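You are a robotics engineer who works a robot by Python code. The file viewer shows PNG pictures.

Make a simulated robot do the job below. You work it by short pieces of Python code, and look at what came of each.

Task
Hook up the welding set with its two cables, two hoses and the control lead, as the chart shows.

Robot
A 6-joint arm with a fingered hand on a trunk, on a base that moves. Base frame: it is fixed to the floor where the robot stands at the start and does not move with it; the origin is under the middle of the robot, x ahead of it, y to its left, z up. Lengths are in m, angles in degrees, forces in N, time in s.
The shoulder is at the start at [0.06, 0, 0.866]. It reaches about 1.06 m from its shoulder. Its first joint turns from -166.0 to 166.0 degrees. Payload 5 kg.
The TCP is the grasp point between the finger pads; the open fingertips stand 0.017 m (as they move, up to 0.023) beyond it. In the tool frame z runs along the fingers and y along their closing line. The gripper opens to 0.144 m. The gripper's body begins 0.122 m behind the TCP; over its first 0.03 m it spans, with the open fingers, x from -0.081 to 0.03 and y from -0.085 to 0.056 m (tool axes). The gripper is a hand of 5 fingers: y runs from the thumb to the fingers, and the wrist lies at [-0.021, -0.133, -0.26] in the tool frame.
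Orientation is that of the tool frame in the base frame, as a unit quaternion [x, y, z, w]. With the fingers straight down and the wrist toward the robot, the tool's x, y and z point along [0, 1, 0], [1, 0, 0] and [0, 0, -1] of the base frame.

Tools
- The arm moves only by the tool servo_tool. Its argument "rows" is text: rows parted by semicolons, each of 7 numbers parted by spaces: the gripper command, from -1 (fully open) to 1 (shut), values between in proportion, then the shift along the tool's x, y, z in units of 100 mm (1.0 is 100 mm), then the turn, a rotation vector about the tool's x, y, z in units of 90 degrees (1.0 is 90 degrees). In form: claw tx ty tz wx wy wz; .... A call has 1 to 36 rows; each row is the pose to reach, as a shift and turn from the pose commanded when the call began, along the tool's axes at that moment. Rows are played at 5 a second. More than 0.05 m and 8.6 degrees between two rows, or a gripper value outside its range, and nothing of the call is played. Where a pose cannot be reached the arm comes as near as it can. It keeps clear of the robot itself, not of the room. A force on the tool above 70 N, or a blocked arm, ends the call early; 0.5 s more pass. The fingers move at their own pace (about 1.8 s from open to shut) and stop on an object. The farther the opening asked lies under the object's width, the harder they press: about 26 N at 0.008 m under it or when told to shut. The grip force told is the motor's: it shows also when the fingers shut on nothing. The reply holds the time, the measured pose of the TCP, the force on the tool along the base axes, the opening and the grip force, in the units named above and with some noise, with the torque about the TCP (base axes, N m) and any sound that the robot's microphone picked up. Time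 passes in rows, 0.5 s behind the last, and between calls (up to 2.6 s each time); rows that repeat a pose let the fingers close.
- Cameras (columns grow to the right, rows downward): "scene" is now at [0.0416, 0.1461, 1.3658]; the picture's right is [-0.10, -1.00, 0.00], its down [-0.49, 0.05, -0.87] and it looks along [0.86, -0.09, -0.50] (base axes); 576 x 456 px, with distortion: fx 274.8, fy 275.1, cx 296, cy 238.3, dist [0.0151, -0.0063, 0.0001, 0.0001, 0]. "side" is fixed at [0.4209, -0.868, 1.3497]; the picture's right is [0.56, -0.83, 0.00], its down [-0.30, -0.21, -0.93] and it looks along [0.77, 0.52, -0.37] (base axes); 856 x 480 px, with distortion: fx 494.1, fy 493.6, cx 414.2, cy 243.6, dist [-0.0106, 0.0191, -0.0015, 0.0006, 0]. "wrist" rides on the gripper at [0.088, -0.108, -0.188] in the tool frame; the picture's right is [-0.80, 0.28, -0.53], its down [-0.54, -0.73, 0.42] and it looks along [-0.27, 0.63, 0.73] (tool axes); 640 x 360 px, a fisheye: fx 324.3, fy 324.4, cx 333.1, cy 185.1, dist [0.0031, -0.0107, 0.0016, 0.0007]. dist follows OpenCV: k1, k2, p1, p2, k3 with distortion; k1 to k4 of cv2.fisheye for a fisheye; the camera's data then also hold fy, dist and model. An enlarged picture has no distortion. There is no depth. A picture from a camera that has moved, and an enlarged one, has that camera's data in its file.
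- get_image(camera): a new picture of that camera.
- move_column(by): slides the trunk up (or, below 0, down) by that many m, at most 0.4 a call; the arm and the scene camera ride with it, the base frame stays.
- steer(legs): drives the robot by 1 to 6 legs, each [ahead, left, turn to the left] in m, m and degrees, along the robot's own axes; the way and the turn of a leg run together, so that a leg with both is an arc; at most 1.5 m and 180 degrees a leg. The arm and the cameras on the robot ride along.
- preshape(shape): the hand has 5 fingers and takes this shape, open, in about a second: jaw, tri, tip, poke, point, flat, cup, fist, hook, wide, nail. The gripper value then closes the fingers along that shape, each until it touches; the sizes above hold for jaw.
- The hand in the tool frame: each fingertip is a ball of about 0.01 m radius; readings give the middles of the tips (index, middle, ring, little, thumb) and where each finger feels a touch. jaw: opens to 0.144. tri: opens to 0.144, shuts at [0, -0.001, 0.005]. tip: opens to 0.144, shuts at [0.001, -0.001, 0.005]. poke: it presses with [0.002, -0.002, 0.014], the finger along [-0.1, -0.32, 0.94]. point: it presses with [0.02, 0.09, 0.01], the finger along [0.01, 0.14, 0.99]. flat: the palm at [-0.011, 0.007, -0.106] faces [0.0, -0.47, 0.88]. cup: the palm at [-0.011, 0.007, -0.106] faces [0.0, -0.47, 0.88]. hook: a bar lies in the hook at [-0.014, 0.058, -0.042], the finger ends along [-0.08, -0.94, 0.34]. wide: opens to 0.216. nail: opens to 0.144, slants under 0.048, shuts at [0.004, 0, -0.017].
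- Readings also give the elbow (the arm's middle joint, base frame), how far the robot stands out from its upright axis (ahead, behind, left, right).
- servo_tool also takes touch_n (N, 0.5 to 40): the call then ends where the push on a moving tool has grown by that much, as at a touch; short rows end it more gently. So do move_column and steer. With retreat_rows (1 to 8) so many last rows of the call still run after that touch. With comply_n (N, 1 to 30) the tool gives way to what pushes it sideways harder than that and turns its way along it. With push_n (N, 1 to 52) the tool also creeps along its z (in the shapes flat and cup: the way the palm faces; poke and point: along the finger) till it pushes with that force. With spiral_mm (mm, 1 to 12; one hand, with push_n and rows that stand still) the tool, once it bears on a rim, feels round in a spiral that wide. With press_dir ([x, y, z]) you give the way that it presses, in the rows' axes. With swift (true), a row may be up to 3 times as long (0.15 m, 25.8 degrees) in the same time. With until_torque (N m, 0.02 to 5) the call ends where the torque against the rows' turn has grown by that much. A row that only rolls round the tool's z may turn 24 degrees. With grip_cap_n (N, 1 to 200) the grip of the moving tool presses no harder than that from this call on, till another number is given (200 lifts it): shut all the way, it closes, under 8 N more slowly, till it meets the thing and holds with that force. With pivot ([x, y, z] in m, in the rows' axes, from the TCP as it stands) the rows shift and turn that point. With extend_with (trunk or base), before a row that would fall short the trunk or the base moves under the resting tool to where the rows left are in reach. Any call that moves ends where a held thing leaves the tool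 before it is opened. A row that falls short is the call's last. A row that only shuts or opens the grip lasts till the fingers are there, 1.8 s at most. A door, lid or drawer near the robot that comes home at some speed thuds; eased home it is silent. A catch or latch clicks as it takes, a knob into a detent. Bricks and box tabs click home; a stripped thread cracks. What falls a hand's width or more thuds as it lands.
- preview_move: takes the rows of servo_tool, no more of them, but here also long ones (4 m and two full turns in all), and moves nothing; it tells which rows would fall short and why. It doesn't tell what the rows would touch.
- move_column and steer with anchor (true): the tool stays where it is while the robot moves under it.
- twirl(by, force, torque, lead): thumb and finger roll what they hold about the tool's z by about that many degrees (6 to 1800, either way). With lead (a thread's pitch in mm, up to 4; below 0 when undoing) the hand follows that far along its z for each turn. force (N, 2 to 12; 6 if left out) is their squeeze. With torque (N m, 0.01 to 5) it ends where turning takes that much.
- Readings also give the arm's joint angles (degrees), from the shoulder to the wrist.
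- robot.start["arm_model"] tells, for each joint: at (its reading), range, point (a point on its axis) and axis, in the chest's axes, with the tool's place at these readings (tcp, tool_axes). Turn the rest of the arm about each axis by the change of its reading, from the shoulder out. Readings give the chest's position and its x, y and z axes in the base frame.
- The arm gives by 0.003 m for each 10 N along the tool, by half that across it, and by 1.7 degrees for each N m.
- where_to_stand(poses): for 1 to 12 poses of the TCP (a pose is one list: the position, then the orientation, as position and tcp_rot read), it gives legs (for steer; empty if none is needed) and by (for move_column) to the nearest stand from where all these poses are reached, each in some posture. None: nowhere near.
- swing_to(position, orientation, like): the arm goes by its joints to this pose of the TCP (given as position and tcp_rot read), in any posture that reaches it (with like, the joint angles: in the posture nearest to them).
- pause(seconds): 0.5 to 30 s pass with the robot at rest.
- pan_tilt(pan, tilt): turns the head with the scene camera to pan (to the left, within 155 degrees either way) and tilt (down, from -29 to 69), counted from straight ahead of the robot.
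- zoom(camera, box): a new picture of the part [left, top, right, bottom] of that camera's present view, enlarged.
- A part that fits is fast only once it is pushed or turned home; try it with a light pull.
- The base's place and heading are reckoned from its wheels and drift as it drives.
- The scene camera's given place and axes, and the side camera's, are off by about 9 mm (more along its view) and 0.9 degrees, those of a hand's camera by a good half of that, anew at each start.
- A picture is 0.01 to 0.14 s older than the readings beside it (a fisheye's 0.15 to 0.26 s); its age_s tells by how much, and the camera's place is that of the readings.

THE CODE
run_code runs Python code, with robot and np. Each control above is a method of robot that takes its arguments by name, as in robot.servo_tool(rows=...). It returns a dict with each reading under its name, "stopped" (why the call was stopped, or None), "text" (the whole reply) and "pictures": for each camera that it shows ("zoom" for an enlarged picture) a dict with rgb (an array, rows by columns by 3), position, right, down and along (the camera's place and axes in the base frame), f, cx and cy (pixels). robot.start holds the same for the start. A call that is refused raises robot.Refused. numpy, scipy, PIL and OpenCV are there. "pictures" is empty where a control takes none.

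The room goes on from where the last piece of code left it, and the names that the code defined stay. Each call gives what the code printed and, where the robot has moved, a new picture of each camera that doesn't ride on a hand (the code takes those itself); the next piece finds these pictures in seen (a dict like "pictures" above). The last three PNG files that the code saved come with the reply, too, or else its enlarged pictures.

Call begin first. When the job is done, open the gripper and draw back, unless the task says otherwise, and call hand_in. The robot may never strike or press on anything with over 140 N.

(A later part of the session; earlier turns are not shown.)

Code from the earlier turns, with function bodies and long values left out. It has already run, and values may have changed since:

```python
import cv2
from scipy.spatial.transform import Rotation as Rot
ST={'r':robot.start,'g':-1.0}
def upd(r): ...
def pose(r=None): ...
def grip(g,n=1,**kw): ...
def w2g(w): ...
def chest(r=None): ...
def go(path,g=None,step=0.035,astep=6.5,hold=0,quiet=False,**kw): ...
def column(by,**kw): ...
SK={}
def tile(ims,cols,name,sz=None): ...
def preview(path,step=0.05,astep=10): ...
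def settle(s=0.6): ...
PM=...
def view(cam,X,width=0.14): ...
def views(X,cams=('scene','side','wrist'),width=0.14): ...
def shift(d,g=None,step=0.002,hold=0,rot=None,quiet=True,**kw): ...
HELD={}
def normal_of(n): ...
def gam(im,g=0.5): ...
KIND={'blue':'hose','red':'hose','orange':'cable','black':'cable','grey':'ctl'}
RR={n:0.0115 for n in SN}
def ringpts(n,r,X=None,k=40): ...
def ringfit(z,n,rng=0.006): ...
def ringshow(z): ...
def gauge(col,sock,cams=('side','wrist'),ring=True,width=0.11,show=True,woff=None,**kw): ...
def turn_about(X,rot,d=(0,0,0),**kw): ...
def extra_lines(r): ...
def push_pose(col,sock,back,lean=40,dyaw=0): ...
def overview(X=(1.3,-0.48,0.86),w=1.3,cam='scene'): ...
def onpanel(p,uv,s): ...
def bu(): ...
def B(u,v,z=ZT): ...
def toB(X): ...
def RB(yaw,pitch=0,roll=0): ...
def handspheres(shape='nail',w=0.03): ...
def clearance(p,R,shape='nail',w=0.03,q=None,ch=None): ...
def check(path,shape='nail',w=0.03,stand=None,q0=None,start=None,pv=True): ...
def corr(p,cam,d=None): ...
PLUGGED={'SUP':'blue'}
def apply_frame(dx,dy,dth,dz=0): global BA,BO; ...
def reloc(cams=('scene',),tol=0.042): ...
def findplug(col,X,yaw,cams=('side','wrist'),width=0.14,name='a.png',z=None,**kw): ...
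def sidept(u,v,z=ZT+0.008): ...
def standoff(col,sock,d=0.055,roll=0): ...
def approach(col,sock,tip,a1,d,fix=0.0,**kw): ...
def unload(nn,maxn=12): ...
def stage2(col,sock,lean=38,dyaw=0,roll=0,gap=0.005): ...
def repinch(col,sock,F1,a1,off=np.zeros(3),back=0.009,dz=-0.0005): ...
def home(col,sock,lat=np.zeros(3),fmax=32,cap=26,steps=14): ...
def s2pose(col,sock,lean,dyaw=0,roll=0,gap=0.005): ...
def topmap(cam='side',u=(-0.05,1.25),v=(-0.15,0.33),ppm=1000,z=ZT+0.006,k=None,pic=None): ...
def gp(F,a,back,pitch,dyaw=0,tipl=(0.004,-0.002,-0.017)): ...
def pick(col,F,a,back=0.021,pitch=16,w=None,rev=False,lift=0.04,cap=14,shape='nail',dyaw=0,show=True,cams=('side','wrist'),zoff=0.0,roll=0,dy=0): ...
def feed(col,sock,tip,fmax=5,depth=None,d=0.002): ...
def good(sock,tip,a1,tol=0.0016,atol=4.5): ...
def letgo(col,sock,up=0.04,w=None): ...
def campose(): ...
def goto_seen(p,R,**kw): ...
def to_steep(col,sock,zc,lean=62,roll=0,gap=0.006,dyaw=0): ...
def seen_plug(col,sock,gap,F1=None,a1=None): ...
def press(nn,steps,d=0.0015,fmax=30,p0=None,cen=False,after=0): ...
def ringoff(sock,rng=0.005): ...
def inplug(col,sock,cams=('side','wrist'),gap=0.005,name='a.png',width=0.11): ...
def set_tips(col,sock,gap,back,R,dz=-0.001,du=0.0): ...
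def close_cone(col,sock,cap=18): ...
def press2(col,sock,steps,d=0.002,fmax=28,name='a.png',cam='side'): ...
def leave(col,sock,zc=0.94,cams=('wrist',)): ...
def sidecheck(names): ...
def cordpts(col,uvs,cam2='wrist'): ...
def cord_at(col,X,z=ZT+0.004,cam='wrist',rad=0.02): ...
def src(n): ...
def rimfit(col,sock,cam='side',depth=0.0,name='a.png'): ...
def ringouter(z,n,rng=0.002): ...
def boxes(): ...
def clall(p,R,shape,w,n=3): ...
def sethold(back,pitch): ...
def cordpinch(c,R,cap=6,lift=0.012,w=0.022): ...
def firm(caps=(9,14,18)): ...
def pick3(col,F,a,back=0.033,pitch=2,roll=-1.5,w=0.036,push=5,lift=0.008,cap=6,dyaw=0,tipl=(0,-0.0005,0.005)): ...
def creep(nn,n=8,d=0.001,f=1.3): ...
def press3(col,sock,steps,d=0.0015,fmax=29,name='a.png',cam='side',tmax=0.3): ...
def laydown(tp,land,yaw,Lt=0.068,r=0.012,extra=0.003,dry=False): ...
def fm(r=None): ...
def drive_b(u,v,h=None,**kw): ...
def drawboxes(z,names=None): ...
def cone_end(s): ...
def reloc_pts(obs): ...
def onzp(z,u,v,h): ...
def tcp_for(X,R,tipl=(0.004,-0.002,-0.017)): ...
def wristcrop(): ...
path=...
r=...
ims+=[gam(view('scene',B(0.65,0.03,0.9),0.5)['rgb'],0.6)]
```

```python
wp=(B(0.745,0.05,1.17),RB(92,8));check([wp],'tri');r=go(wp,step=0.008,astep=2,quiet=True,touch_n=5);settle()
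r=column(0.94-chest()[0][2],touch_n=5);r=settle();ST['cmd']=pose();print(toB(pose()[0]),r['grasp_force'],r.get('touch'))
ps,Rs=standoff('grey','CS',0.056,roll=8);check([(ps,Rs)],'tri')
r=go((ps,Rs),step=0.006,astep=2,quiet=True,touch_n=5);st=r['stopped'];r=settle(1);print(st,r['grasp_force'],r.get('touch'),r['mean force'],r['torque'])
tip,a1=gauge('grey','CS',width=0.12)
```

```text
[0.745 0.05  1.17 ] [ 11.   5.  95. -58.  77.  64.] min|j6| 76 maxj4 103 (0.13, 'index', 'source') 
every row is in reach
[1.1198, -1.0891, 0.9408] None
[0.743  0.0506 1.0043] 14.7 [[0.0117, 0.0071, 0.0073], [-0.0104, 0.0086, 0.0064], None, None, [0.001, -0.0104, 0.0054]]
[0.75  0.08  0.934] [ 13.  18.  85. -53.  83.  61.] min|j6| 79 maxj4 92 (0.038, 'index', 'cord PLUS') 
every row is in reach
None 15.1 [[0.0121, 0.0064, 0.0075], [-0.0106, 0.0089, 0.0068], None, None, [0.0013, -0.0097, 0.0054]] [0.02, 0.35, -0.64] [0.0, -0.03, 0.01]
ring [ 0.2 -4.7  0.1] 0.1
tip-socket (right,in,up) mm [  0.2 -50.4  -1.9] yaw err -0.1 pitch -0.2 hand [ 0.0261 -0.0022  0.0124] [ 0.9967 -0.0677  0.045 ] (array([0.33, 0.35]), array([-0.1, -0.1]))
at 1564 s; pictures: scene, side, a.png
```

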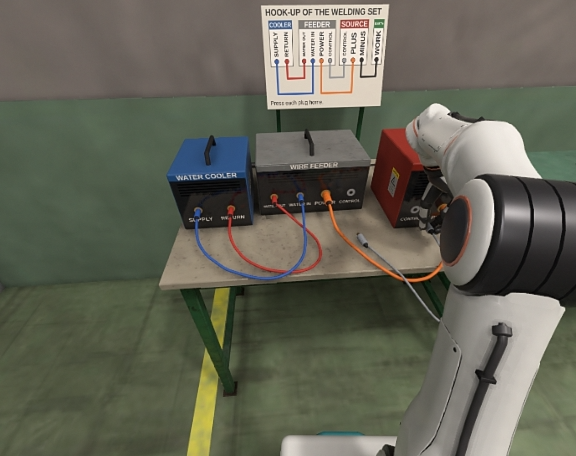

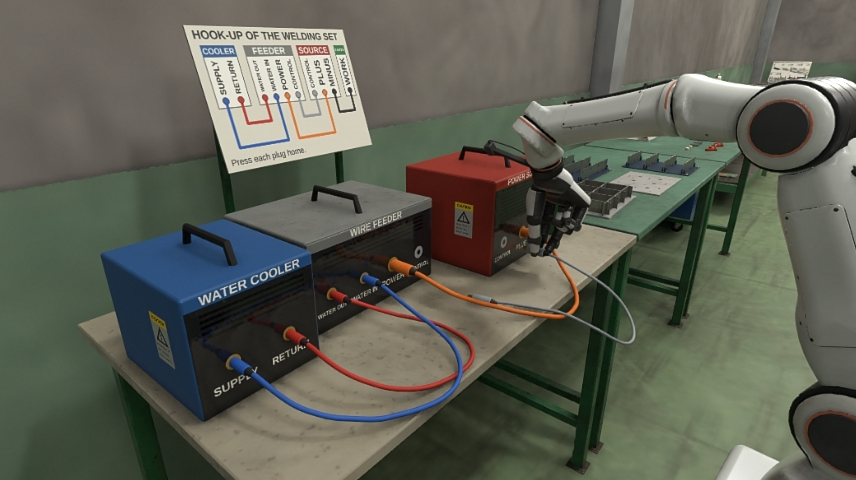

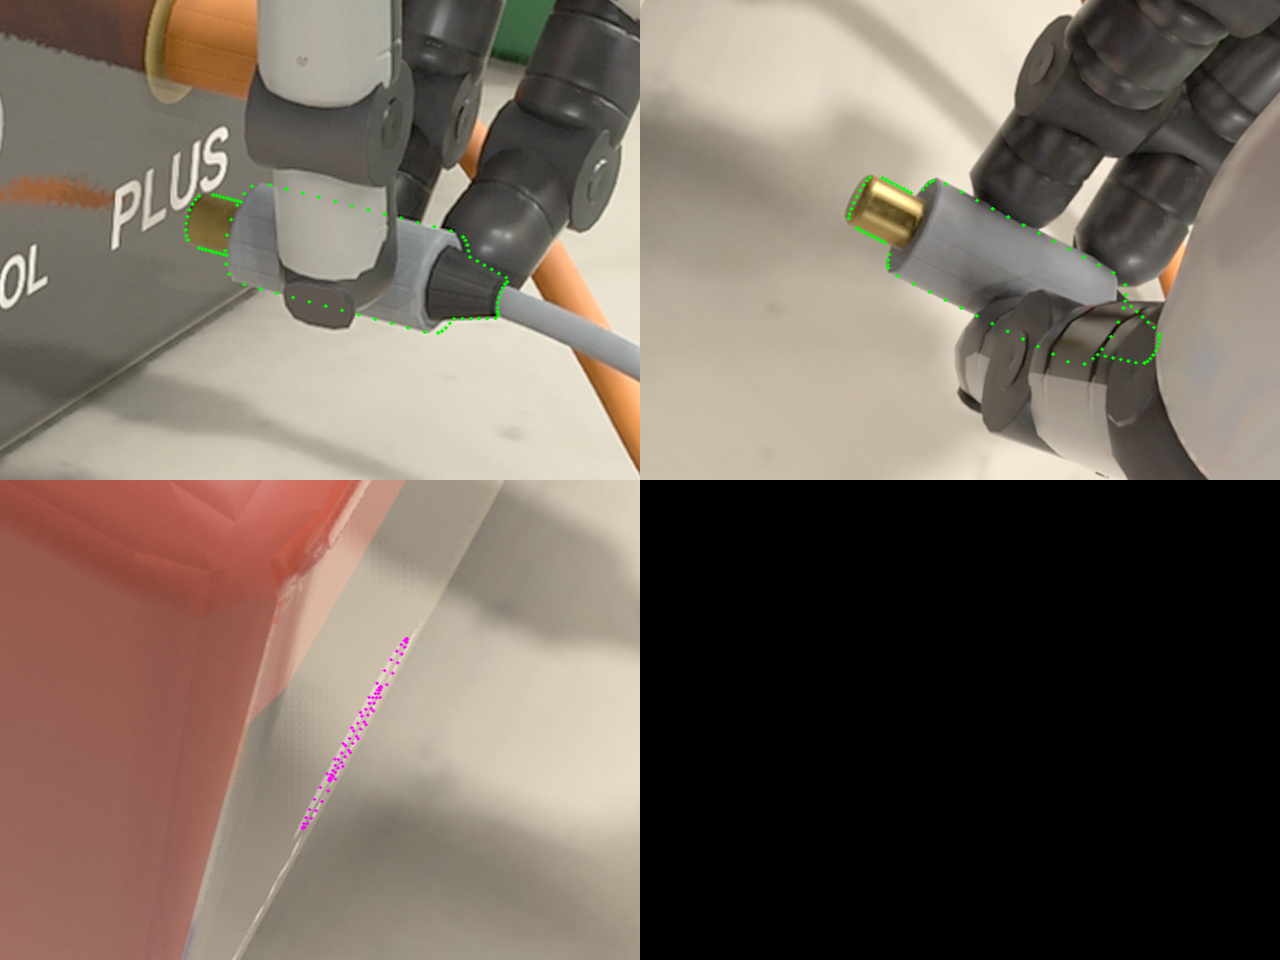

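```python
nn=normal_of('CS');uu=np.cross(nn,[0,0,1.]);print(RR['CS'])
r=turn_about(tip+HELD['off'],Rot.from_rotvec(uu*np.radians(2.0)),SK['CS']-nn*0.012-tip,step=0.004,astep=1.5,touch_n=5);print(r['stopped']);settle(1)
tip,a1=gauge('grey','CS',cams=('side',),ring=False,woff=HELD['off'],width=0.1,dp=0.0012,da=2,show=False)
print(clall(*pose(),'tri',0.02))
r=shift(-nn*((tip-SK['CS'])@nn+0.004)+[0,0,SK['CS'][2]-tip[2]],step=0.003,hold=2,touch_n=5)
x,f=creep(nn,7)
du,dz=rimfit('grey','CS')
```

```text
0.0135
None
tip-socket (right,in,up) mm [ -0.6 -12.3   1.6] yaw err -0.9 pitch 1.5 hand [ 0.0247 -0.0003  0.0112] [ 0.9976 -0.0518  0.0463] (array([0.35]), array([], dtype=float64))
[(28, 'thumb base', 'source'), (36, 'index', 'plug PLUS'), (44, 'index', 'cord PLUS')]
crept 7.0 mm, force 1.7
ring [-0.3  0.4 -0.4] 0.27 pin right 1.3 up -0.3 score 0.93
at 1577 s; pictures: scene, side, a.png
```

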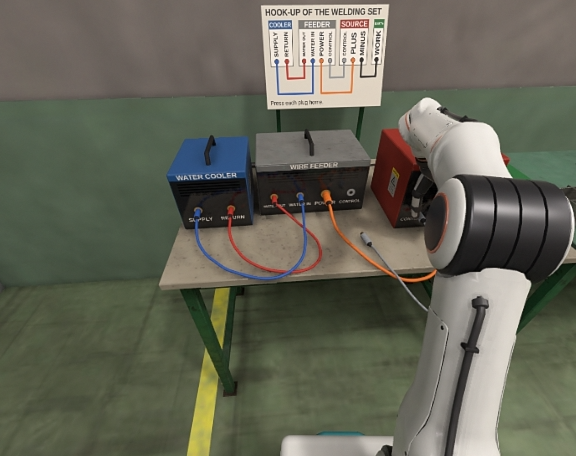

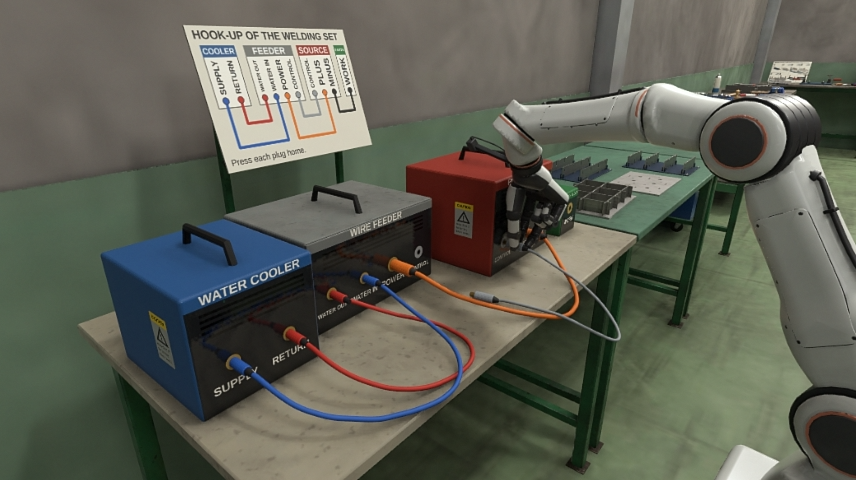

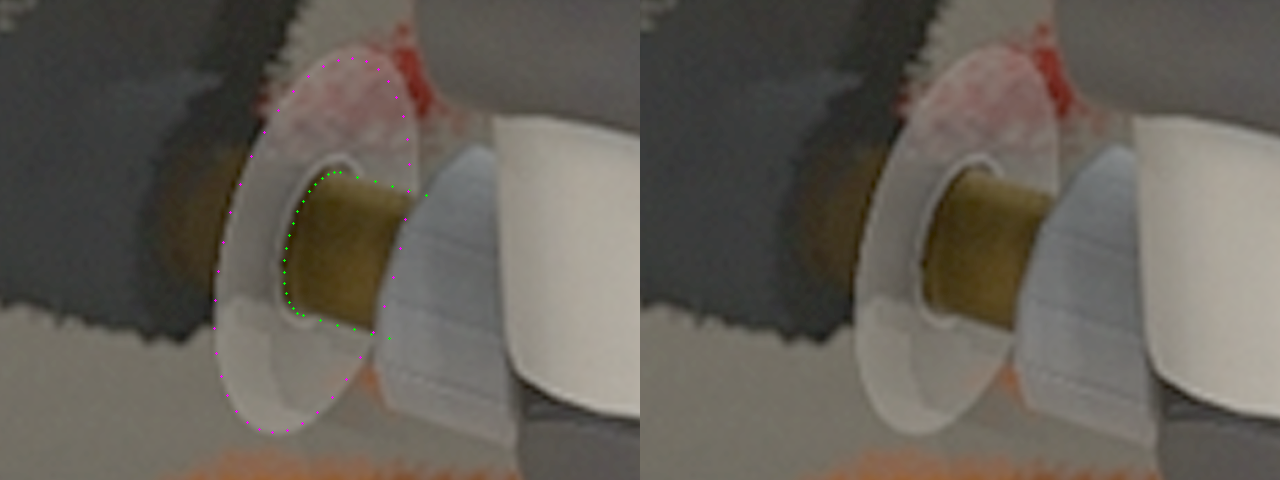

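```python
RR['CS']=RR['CF']=0.014
sn=press(nn,3,d=0.0015,fmax=7,cen=True)
r=grip(1,3,grip_cap_n=22);print(r['grasp_force'],r.get('touch'))
if not sn: sn=press(nn,6,d=0.0015,fmax=12,cen=True)
print('snap',sn,ST['r']['fingertips'])
tile([gam(view('side',SK['CS']-nn*0.02,0.1)['rgb'],0.6),gam(view('side',SK['CS']+[0,0,0.09],0.35)['rgb'],0.6)],2,'a.png')
```

```text
0:(1 -3.3 -1) 4:(1 -5.4 -1) 5:(1 -6.1 -1) T [-0.03, 0.02, 0.02] tips [ 13  14   5   0 -18   4]
22.4 [[0.0125, 0.007, 0.0073], [-0.0112, 0.0102, 0.0058], None, None, [-0.0001, -0.0104, 0.0054]]
0:(1 -6.8 -0) 2:(1 -10.4 0) 2:(1 -12.0 0) T [-0.03, 0.03, 0.05] tips [ 11  13   6  -1 -18   4]
snap False [[0.0112, 0.0133, 0.0062], [-0.0126, 0.0165, 0.0042], [-0.0365, -0.0057, -0.0927], [-0.0516, -0.0078, -0.0996], [-0.001, -0.0179, 0.0037]]
at 1583 s; pictures: scene, side, a.png
```

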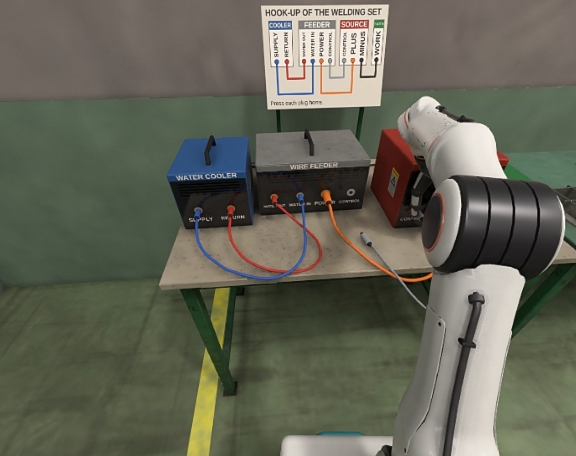

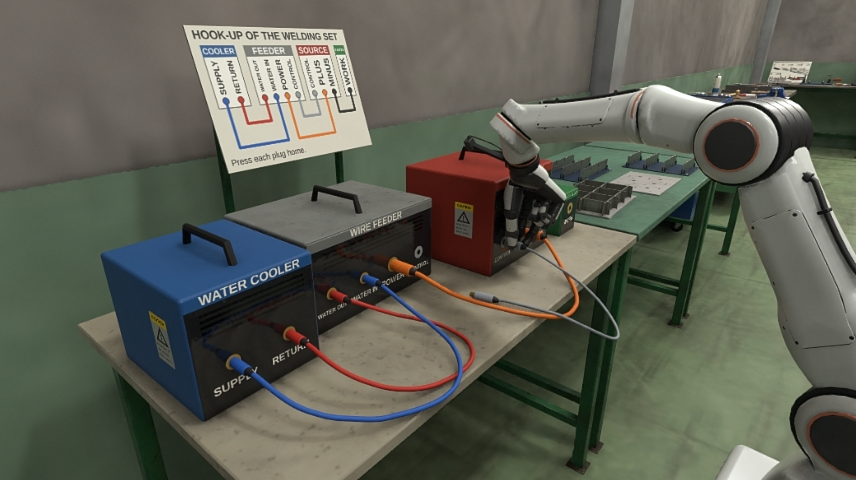

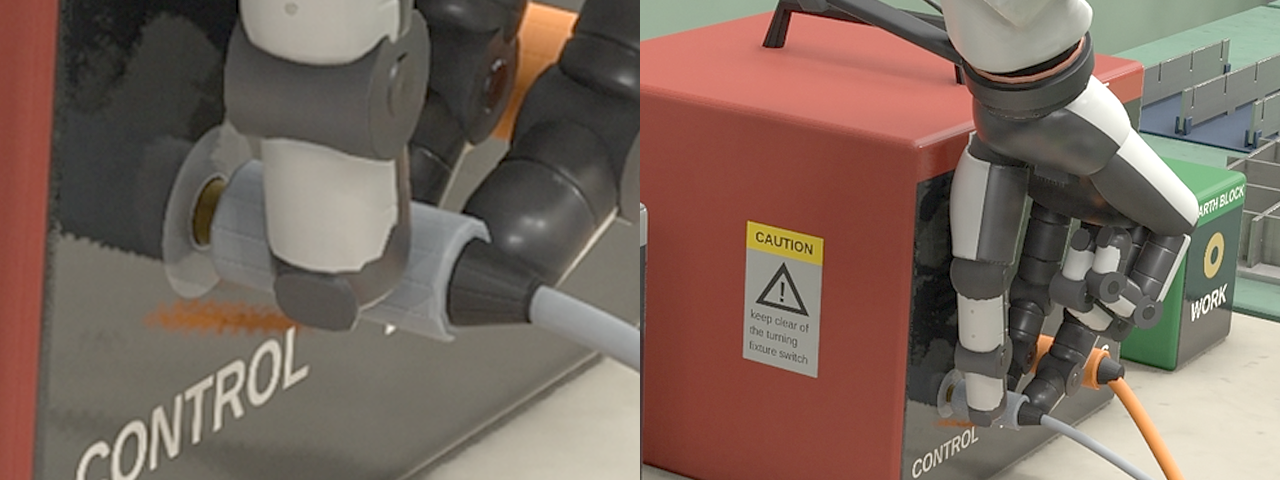

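```python
def press4(col,sock,steps,d=0.0013,fmax=27,name='a.png',tmax=0.2,tri_=True,width=0.1,fz=-0.4):
    global nn,uu
    nn=normal_of(sock);uu=np.cross(nn,[0,0,1.]);ims=[];ok=False
    for k in range(steps):
        f=fm()
        if abs(f[0])>0.7 or abs(f[2]-fz)>0.9: shift(uu*np.clip(f[0]*0.0003,-0.0005,0.0005)*(abs(f[0])>0.7)+np.array([0,0,np.clip((f[2]-fz)*0.0003,-0.0005,0.0005)*(abs(f[2]-fz)>0.9)]),step=0.001,hold=1)
        ex=[l for l in extra_lines(ST['r']) if 'snap' in l]
        ok=bool(ex) or press(nn,1,d=d,fmax=fmax);r=ST['r'];f=fm();t=np.array(r['fingertips']);T=np.array(r['torque'])@uu
        if name:
            im=np.ascontiguousarray(gam(view('side',SK[sock]-nn*0.025,width)['rgb'],0.6)[80:400,100:560]);cv2.putText(im,'%.0f N'%-f[1],(5,25),0,0.8,(255,255,0),2);ims.append(im)
        skew=((t[0,0]+t[1,0])/2 if tri_ else t[0,0])-t[4,0]
        if ok or -f[1]>fmax or r['stopped'] or abs(skew)>(0.006 if tri_ else 0.008) or T>tmax: print('end: f %.1f T %.2f skew %.1f'%(-f[1],T,skew*1000),r['grasp_force'],r.get('touch'));break
    if ok: PLUGGED[sock]=col;unload(nn)
    if name: tile(ims[-6:],3,name)
    return ok
ok=press4('grey','CS',6);print(ok)
```

```text
0:(1 -14.4 -0) T [-0.13, -0.02, 0.05] tips [ 12  14   5  -1 -18   4]
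1:(0 -17.1 1) T [-0.1, -0.02, 0.07] tips [ 12  14   5  -1 -18   4]
0:(1 -17.9 1) T [-0.1, -0.01, 0.02] tips [ 11  15   6  -1 -18   4]
0:(1 -14.4 1) T [-0.08, -0.01, 0.04] tips [ 13  13   5  -3 -18   3]
-1:(0 -15.8 1) T [-0.08, -0.01, 0.1] tips [ 12  13   5  -3 -18   3]
1:(0 -7.2 8) T [0.74, 0.02, 0.09] tips [ 11  10   4   2 -10   1]
end: f 7.2 T 0.74 skew -2.8 5.2 [[0.0237, 0.0241, -0.0135], None, None, None, [0.0299, -0.0376, -0.109]]
False
at 1593 s; pictures: scene, side, a.png
```

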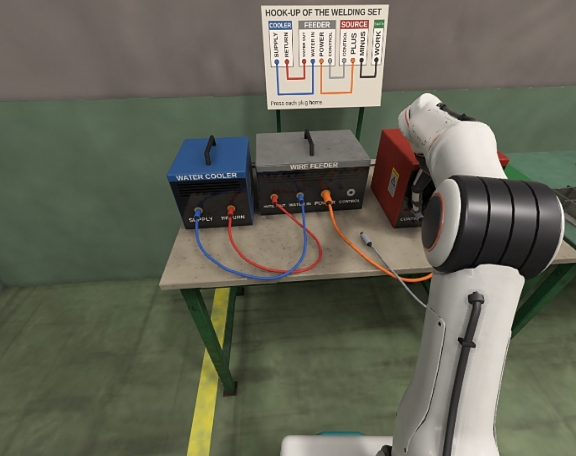

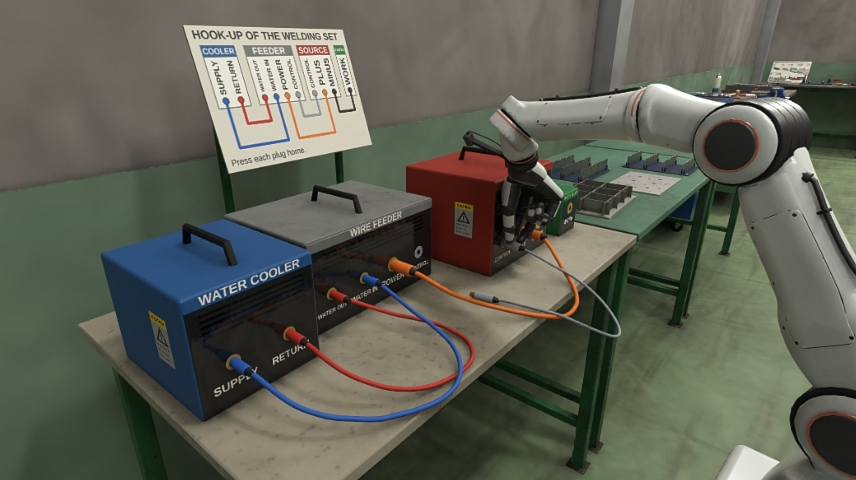

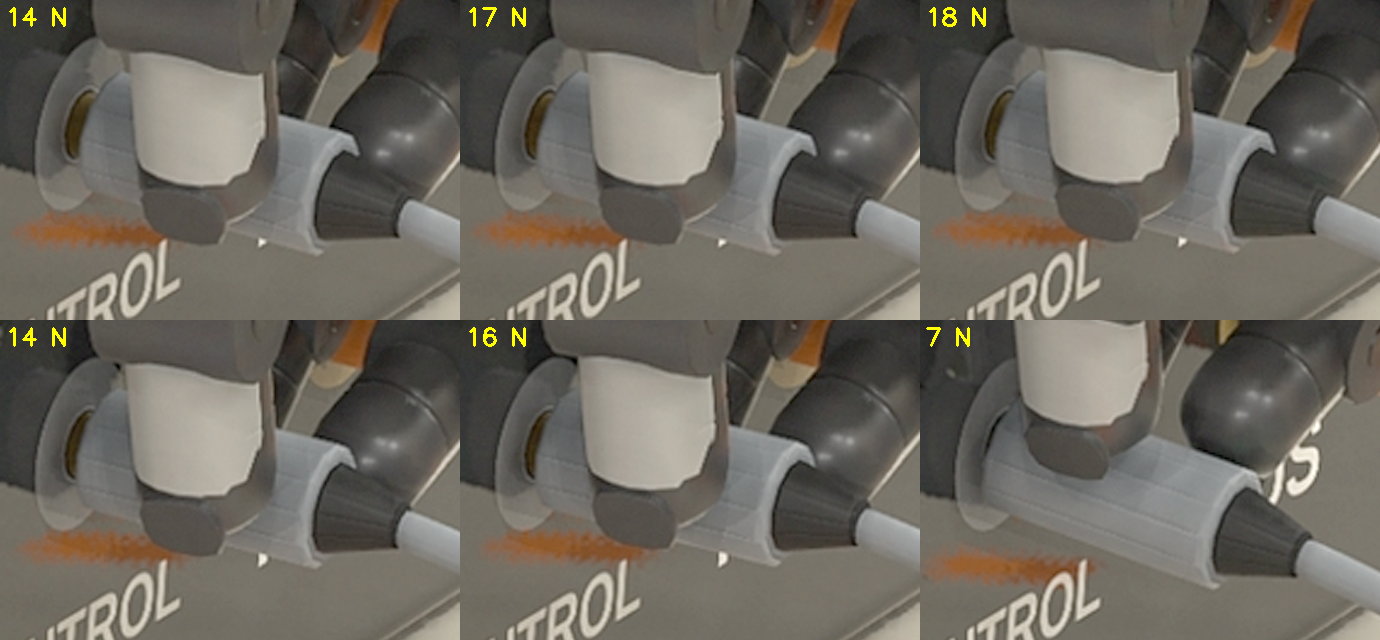

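```python
r=shift(-nn*0.004+[0,0,0.002],g=w2g(0.032),step=0.002,hold=3,grip_cap_n=200);print(fm(),r.get('touch'))
r=shift(-nn*0.03+[0,0,0.04],step=0.006,touch_n=5);print(r['stopped']);r=shift(-nn*0.035+[0,0,0.01],step=0.01);settle()
upd(robot.preshape(shape='tip'));grip(w2g(0.032),3);settle(1);ST['cmd']=pose()
F1,a1,off=inplug('grey','CS',gap=0.004,width=0.12)
```

```text
[ 0.6142 -3.4284  0.47  ] [None, None, None, None, [0.0303, -0.0404, -0.1098]]
None
ring doubtful [ 0.0004 -0.0057  0.    ] 0.19
ring [0. 0. 0.] 0.19 face [-0.7 -3.9  0.2] rear [ -0.2 -45.8  -2.6] (array([0.16, 0.16]), array([-0.9,  0.3]))
at 1603 s; pictures: scene, side, a.png
```

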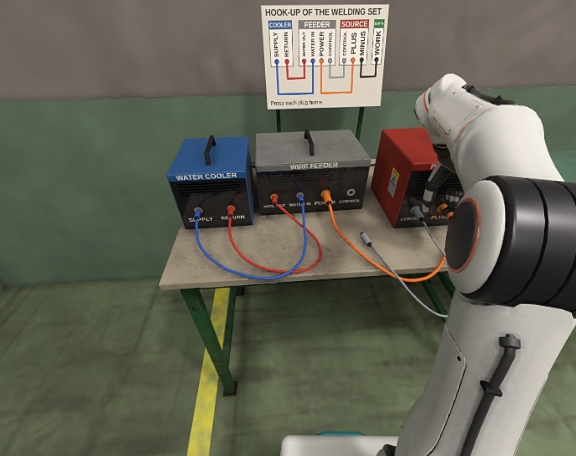

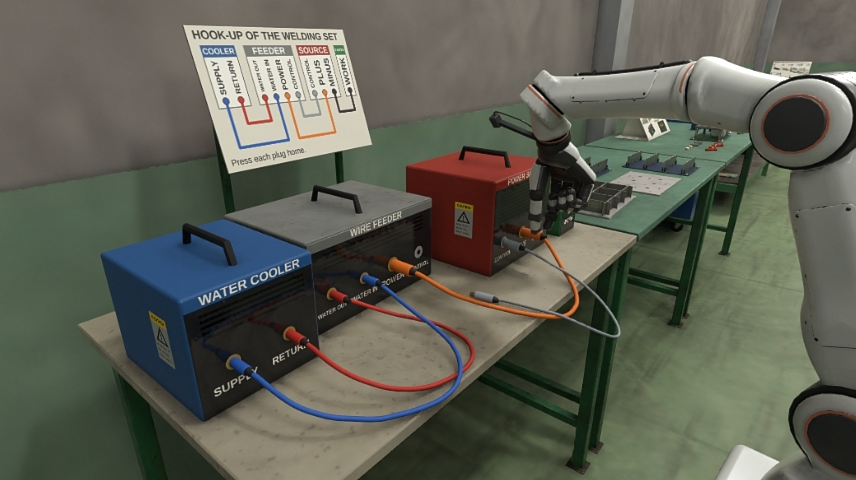

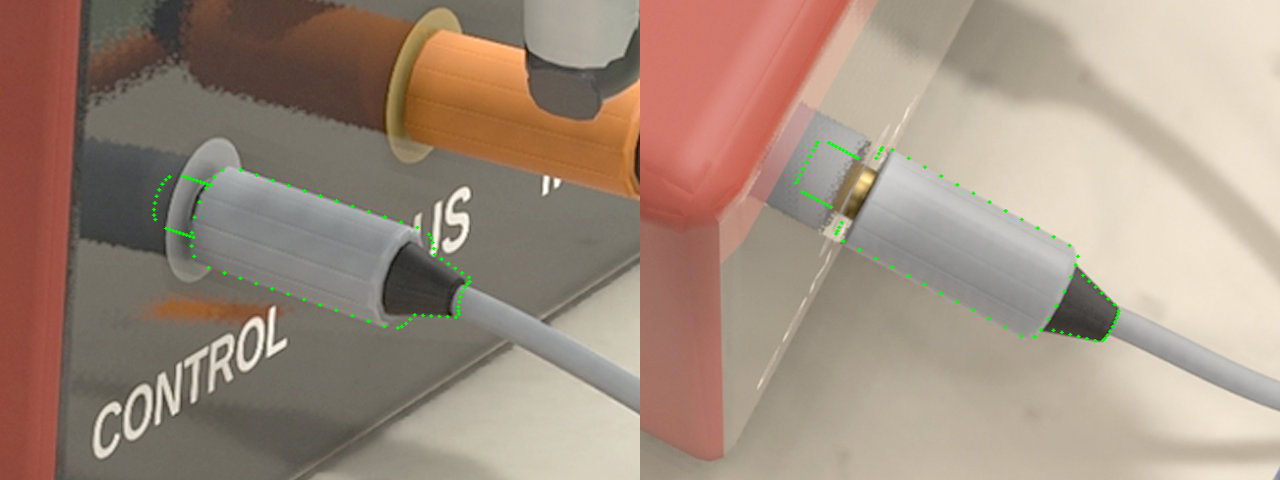

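```python
R2=to_steep('grey','CS',0.76,gap=0.004)
off,sc=ringoff('CS');print(off,sc)
def set_tips2(col,sock,gap,back,R,dz=-0.001,du=0.0,off=None):
    m=PM[KIND[col]];nn=normal_of(sock);uu=np.cross(nn,[0,0,1.])
    X=SK[sock]+off-nn*(gap+m['L']+back)+[0,0,dz]+uu*du;pp=X-R.apply([0.001,-0.003,0.0058])
    cp=campose();ST['cmd']=(0.5*(cp[0]+pose()[0])*[0,0,1]+cp[0]*[1,1,0],cp[1])
    r=go([(pp+[0,0,0.012],R),(pp,R)],step=0.004,touch_n=5,quiet=True)
    if r['stopped']: print(r['stopped'])
    settle();print('tcp-target',((pose()[0]-pp)*1000).round(1));HELD['i1']=gam(view('wrist',SK[sock]-nn*0.03,0.11)['rgb'],0.6)
zr=view('wrist',SK['CS'],0.08);ringfit(zr,'CS',0.005);i0=ringshow(zr)
set_tips2('grey','CS',0.004,0.011,R2,dz=-0.003,off=off)
tile([i0,HELD['i1'],gam(view('side',SK['CS']-nn*0.035,0.12)['rgb'],0.6)],2,'a.png')
```

```text
[0.75  0.093 0.991] [ 14.  -3. 113. -57.  40. 102.] min|j6| 40 maxj4 113 (0.066, 'index', 'source') 
every row is in reach
[1.1198, -1.0903, 0.7583] None
[0.75  0.103 0.971] [ 17. -14. 115. -59.  24. 125.] min|j6| 24 maxj4 115 (0.054, 'index', 'plug PLUS') 
[0.75  0.113 0.944] [ 17. -12. 116. -69.  22. 136.] min|j6| 22 maxj4 116 (0.04, 'index', 'plug PLUS') 
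[0.75  0.128 0.926] [ 16.  -9. 116. -77.  21. 145.] min|j6| 21 maxj4 116 (0.03, 'index', 'source') 
every row is in reach
[ 0.0007 -0.0017  0.    ] 0.28
tcp-target [ 0.8  1.3 -1.4]
at 1615 s; pictures: scene, side, a.png
```

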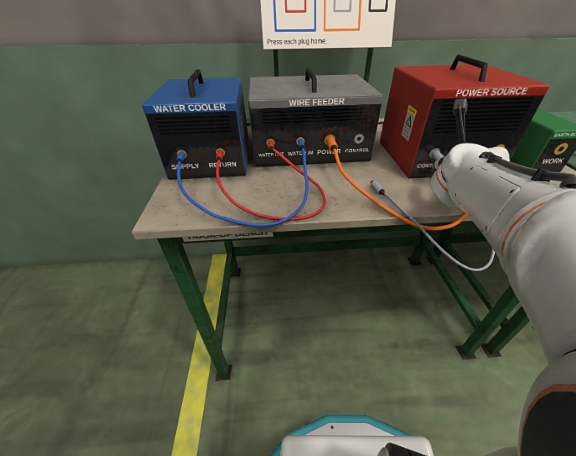

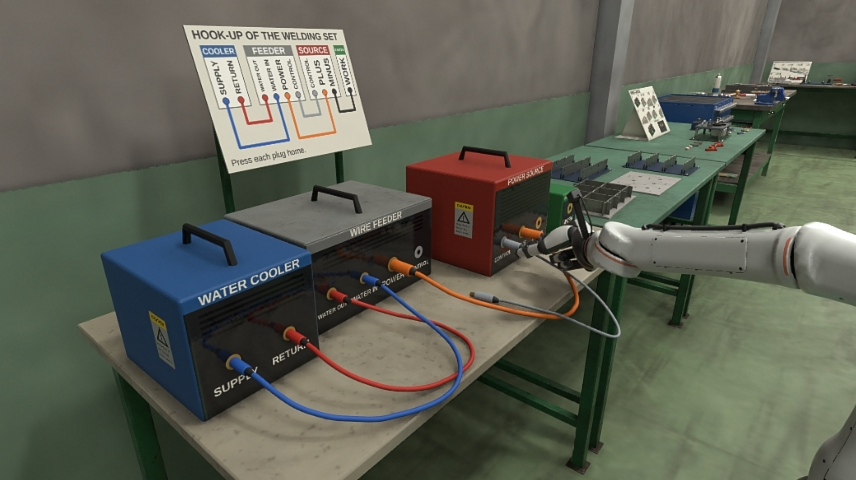

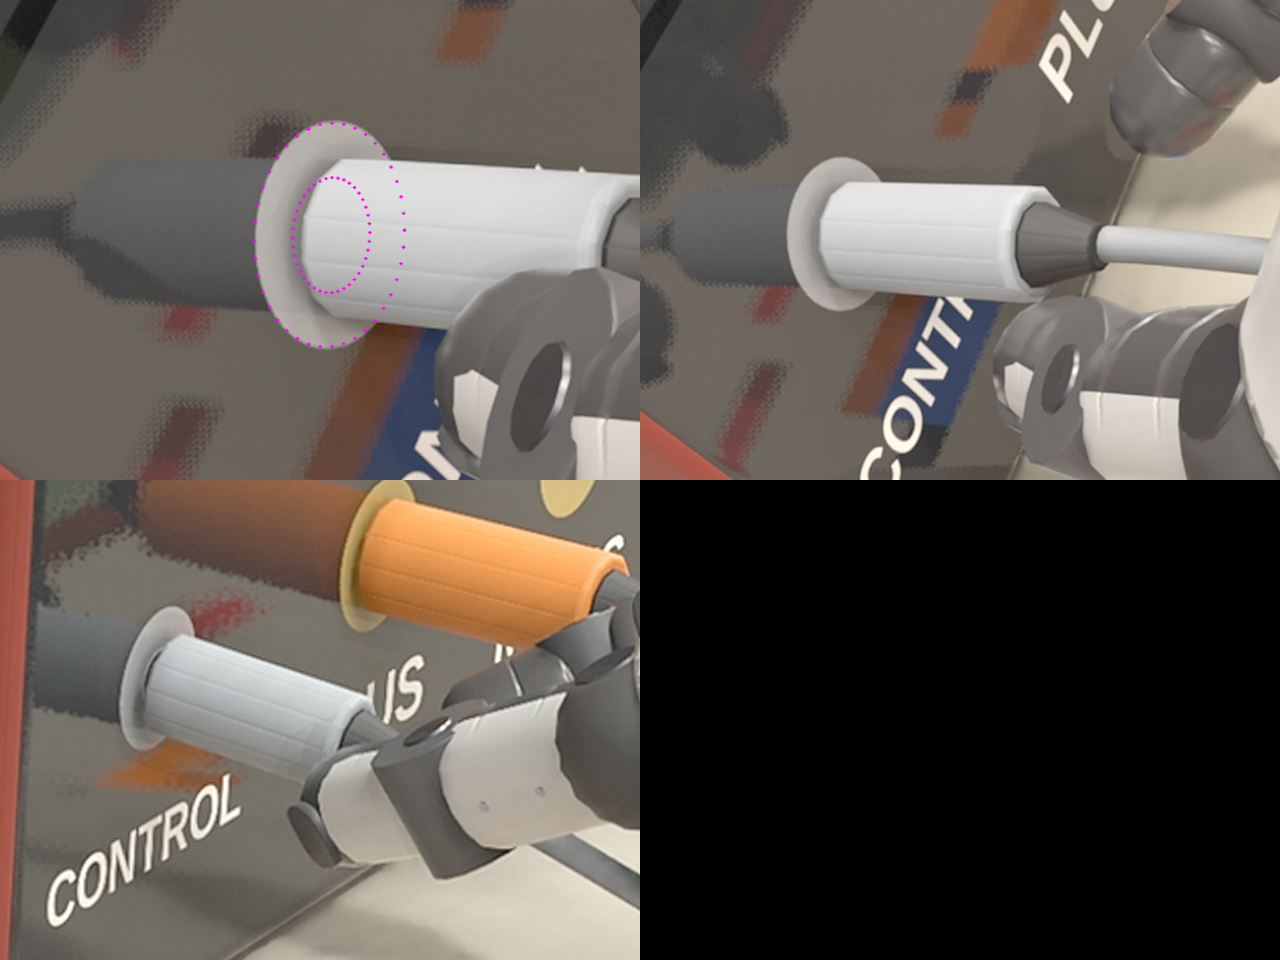

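```python
shift(-nn*0.001+[0,0,0.0008],step=0.001,hold=1)
close_cone('grey','CS',cap=7)
tile([HELD['i2'],HELD['i3']],2,'a.png')
```

```text
closed F -1.8 0.0 0.7 7.1 [  2  10   6   0 -13   5] None
at 1619 s; pictures: scene, side, a.png
```

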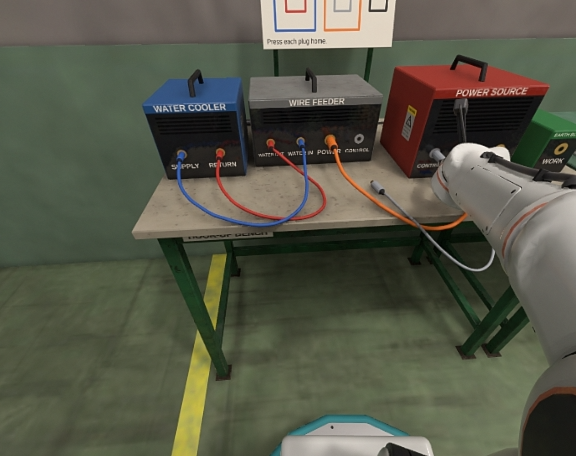

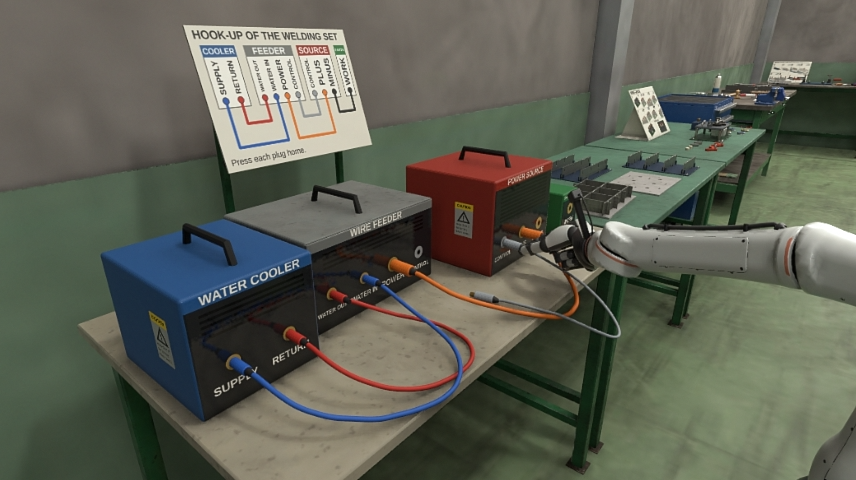

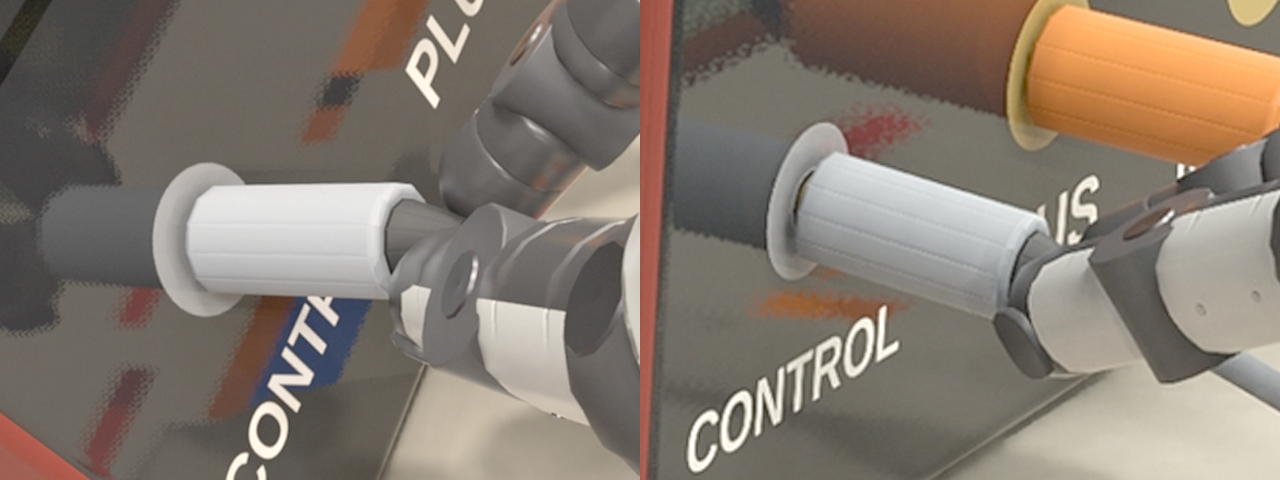

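```python
r=shift(-uu*0.0012+[0,0,0.0012],step=0.001,hold=2);print(fm())
r=grip(1,3,grip_cap_n=10);print(r['grasp_force'],fm())
ok=press4('grey','CS',14,d=0.0017,tri_=False,tmax=0.4,fz=0.0);print(ok)
```

```text
[-0.8344  1.4401  0.09  ]
10.0 [-0.3842  0.7984 -0.11  ]
0:(1 -3.5 -0) T [0.0, 0.01, -0.03] tips [  1   9   8   1 -14   5]
1:(0 -6.3 -1) T [-0.04, 0.0, 0.02] tips [  1   9   8   1 -14   5]
0:(-0 -8.9 -1) T [-0.01, 0.01, 0.02] tips [  1   9   8   1 -14   5]
0:(-0 -11.6 0) T [-0.02, -0.02, 0.04] tips [  1   9   8   1 -14   5]
1:(0 -13.6 -0) T [-0.03, -0.01, 0.01] tips [  1   9   8   0 -13   4]
2:(-0 -14.9 0) T [-0.02, 0.03, 0.01] tips [  2  10   7  -1 -12   5]
1:(-2 -17.4 1) T [-0.09, -0.01, -0.01] tips [  1   9   8  -2 -12   6]
0:(-1 -19.5 2) T [-0.11, 0.03, -0.03] tips [  1   9   8  -2 -12   6]
1:(-3 -21.7 1) T [-0.09, 0.0, 0.0] tips [  1   9   8  -3 -11   3]
0:(-4 -26.1 1) T [-0.12, 0.06, 0.0] tips [  1   9   8  -4 -11   4]
0:(-2 -26.5 1) T [-0.14, 0.06, -0.03] tips [  1   9   8  -4 -11   4]
0:(-3 -32.7 1)['heard: snap'] T [-0.15, 0.06, -0.08] tips [  1   9   8  -4 -11   4]
end: f 32.7 T -0.15 skew 4.8 9.9 [[0.0055, 0.0062, 0.0135], None, None, None, [0.0002, -0.0113, 0.0124]]
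True
at 1639 s; pictures: scene, side, a.png
```

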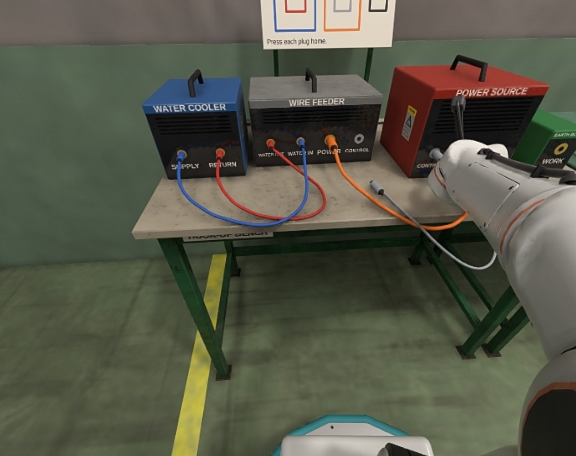

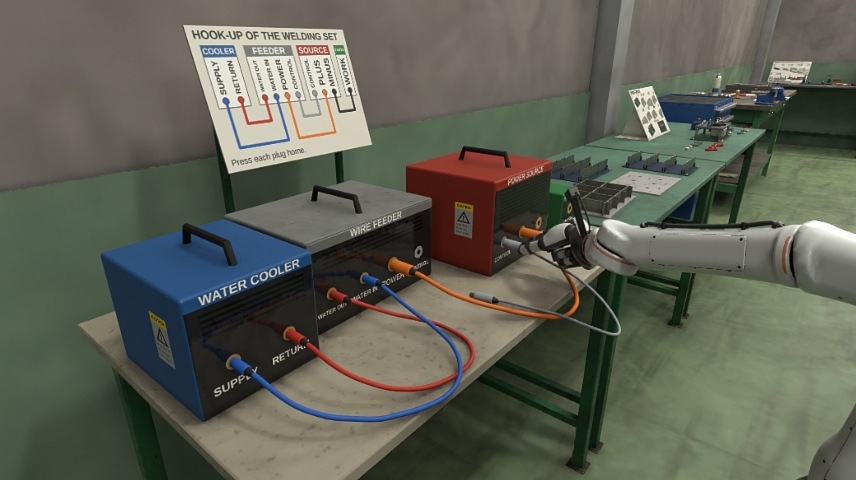

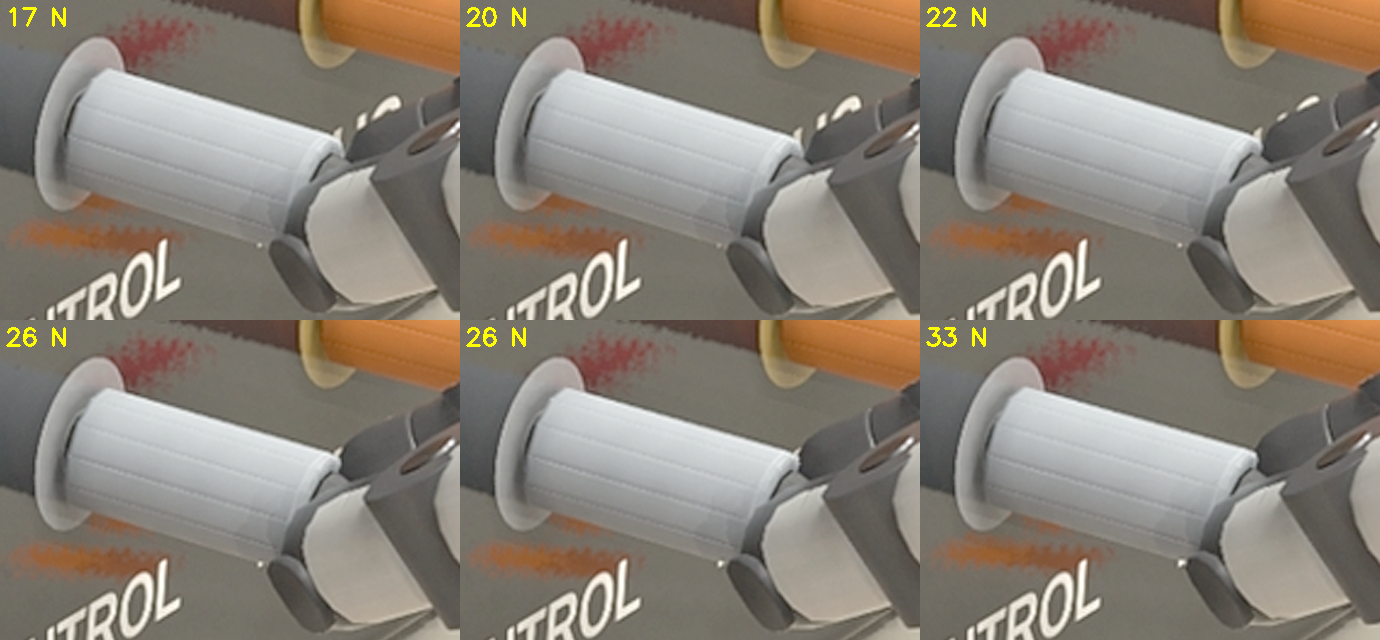

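```python
r=settle(1);print(fm(),r.get('touch'),extra_lines(r))
tile([gam(z['rgb'],0.6) for z in views(SK['CS']-nn*0.02,('side','wrist'),0.09)],2,'a.png')
```

```text
[-0.2841 -0.518   2.65  ] [[0.0068, 0.0078, 0.0154], None, None, None, None] ['stops so far: 1, the hardest at 119 N']
at 1640 s; pictures: scene, side, a.png
```

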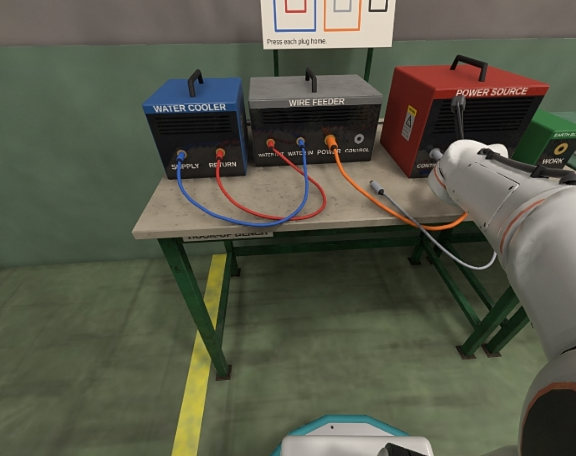

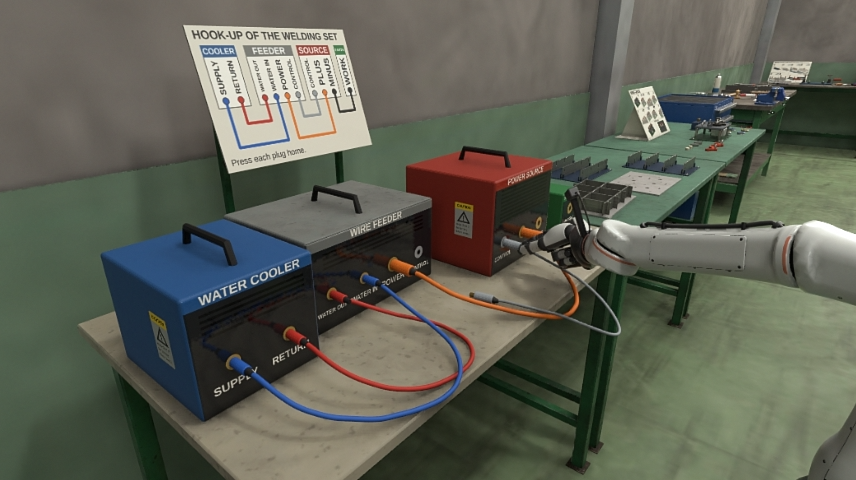

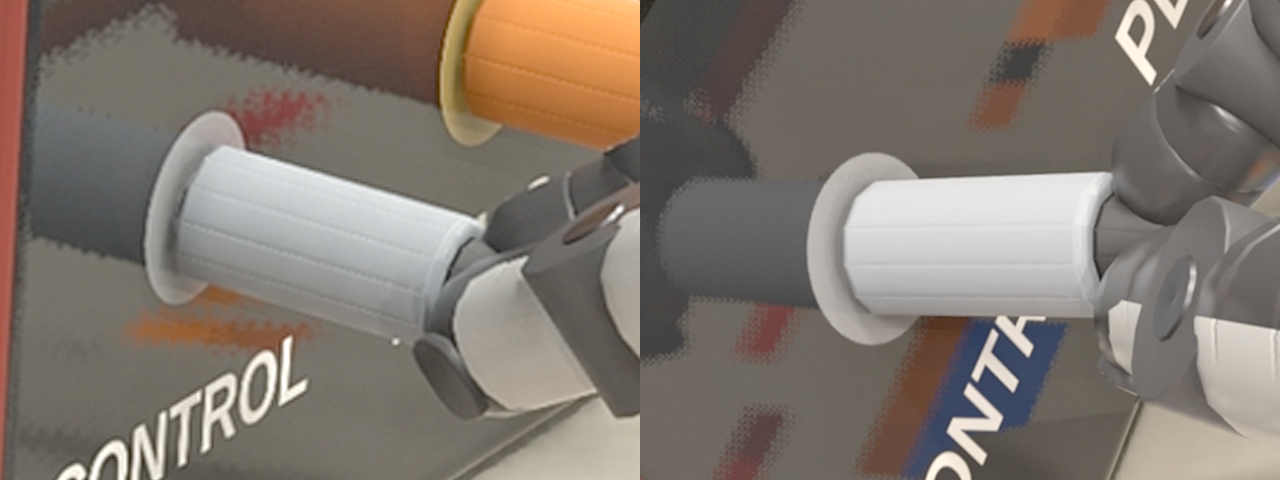

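```python
ims=[]
for k in range(4):
    r=shift([0,0,0.0012],step=0.001,hold=2);print(fm(),extra_lines(r),(np.array([r['fingertips'][0],r['fingertips'][4]]).ravel()*1000).round())
    ims.append(gam(view('side',SK['CS']-nn*0.025,0.1)['rgb'],0.6)[80:400,100:560])
    if fm()[2]<0.1: break
tile(ims,2,'a.png')
```

```text
[-1.3966 -0.981   1.92  ] ['stops so far: 1, the hardest at 119 N'] [  3.  10.   8.  -3. -11.   4.]
[-0.531  -1.2233 -0.18  ] ['stops so far: 1, the hardest at 119 N'] [  3.  10.   8.  -3. -11.   4.]
at 1642 s; pictures: scene, side, a.png
```

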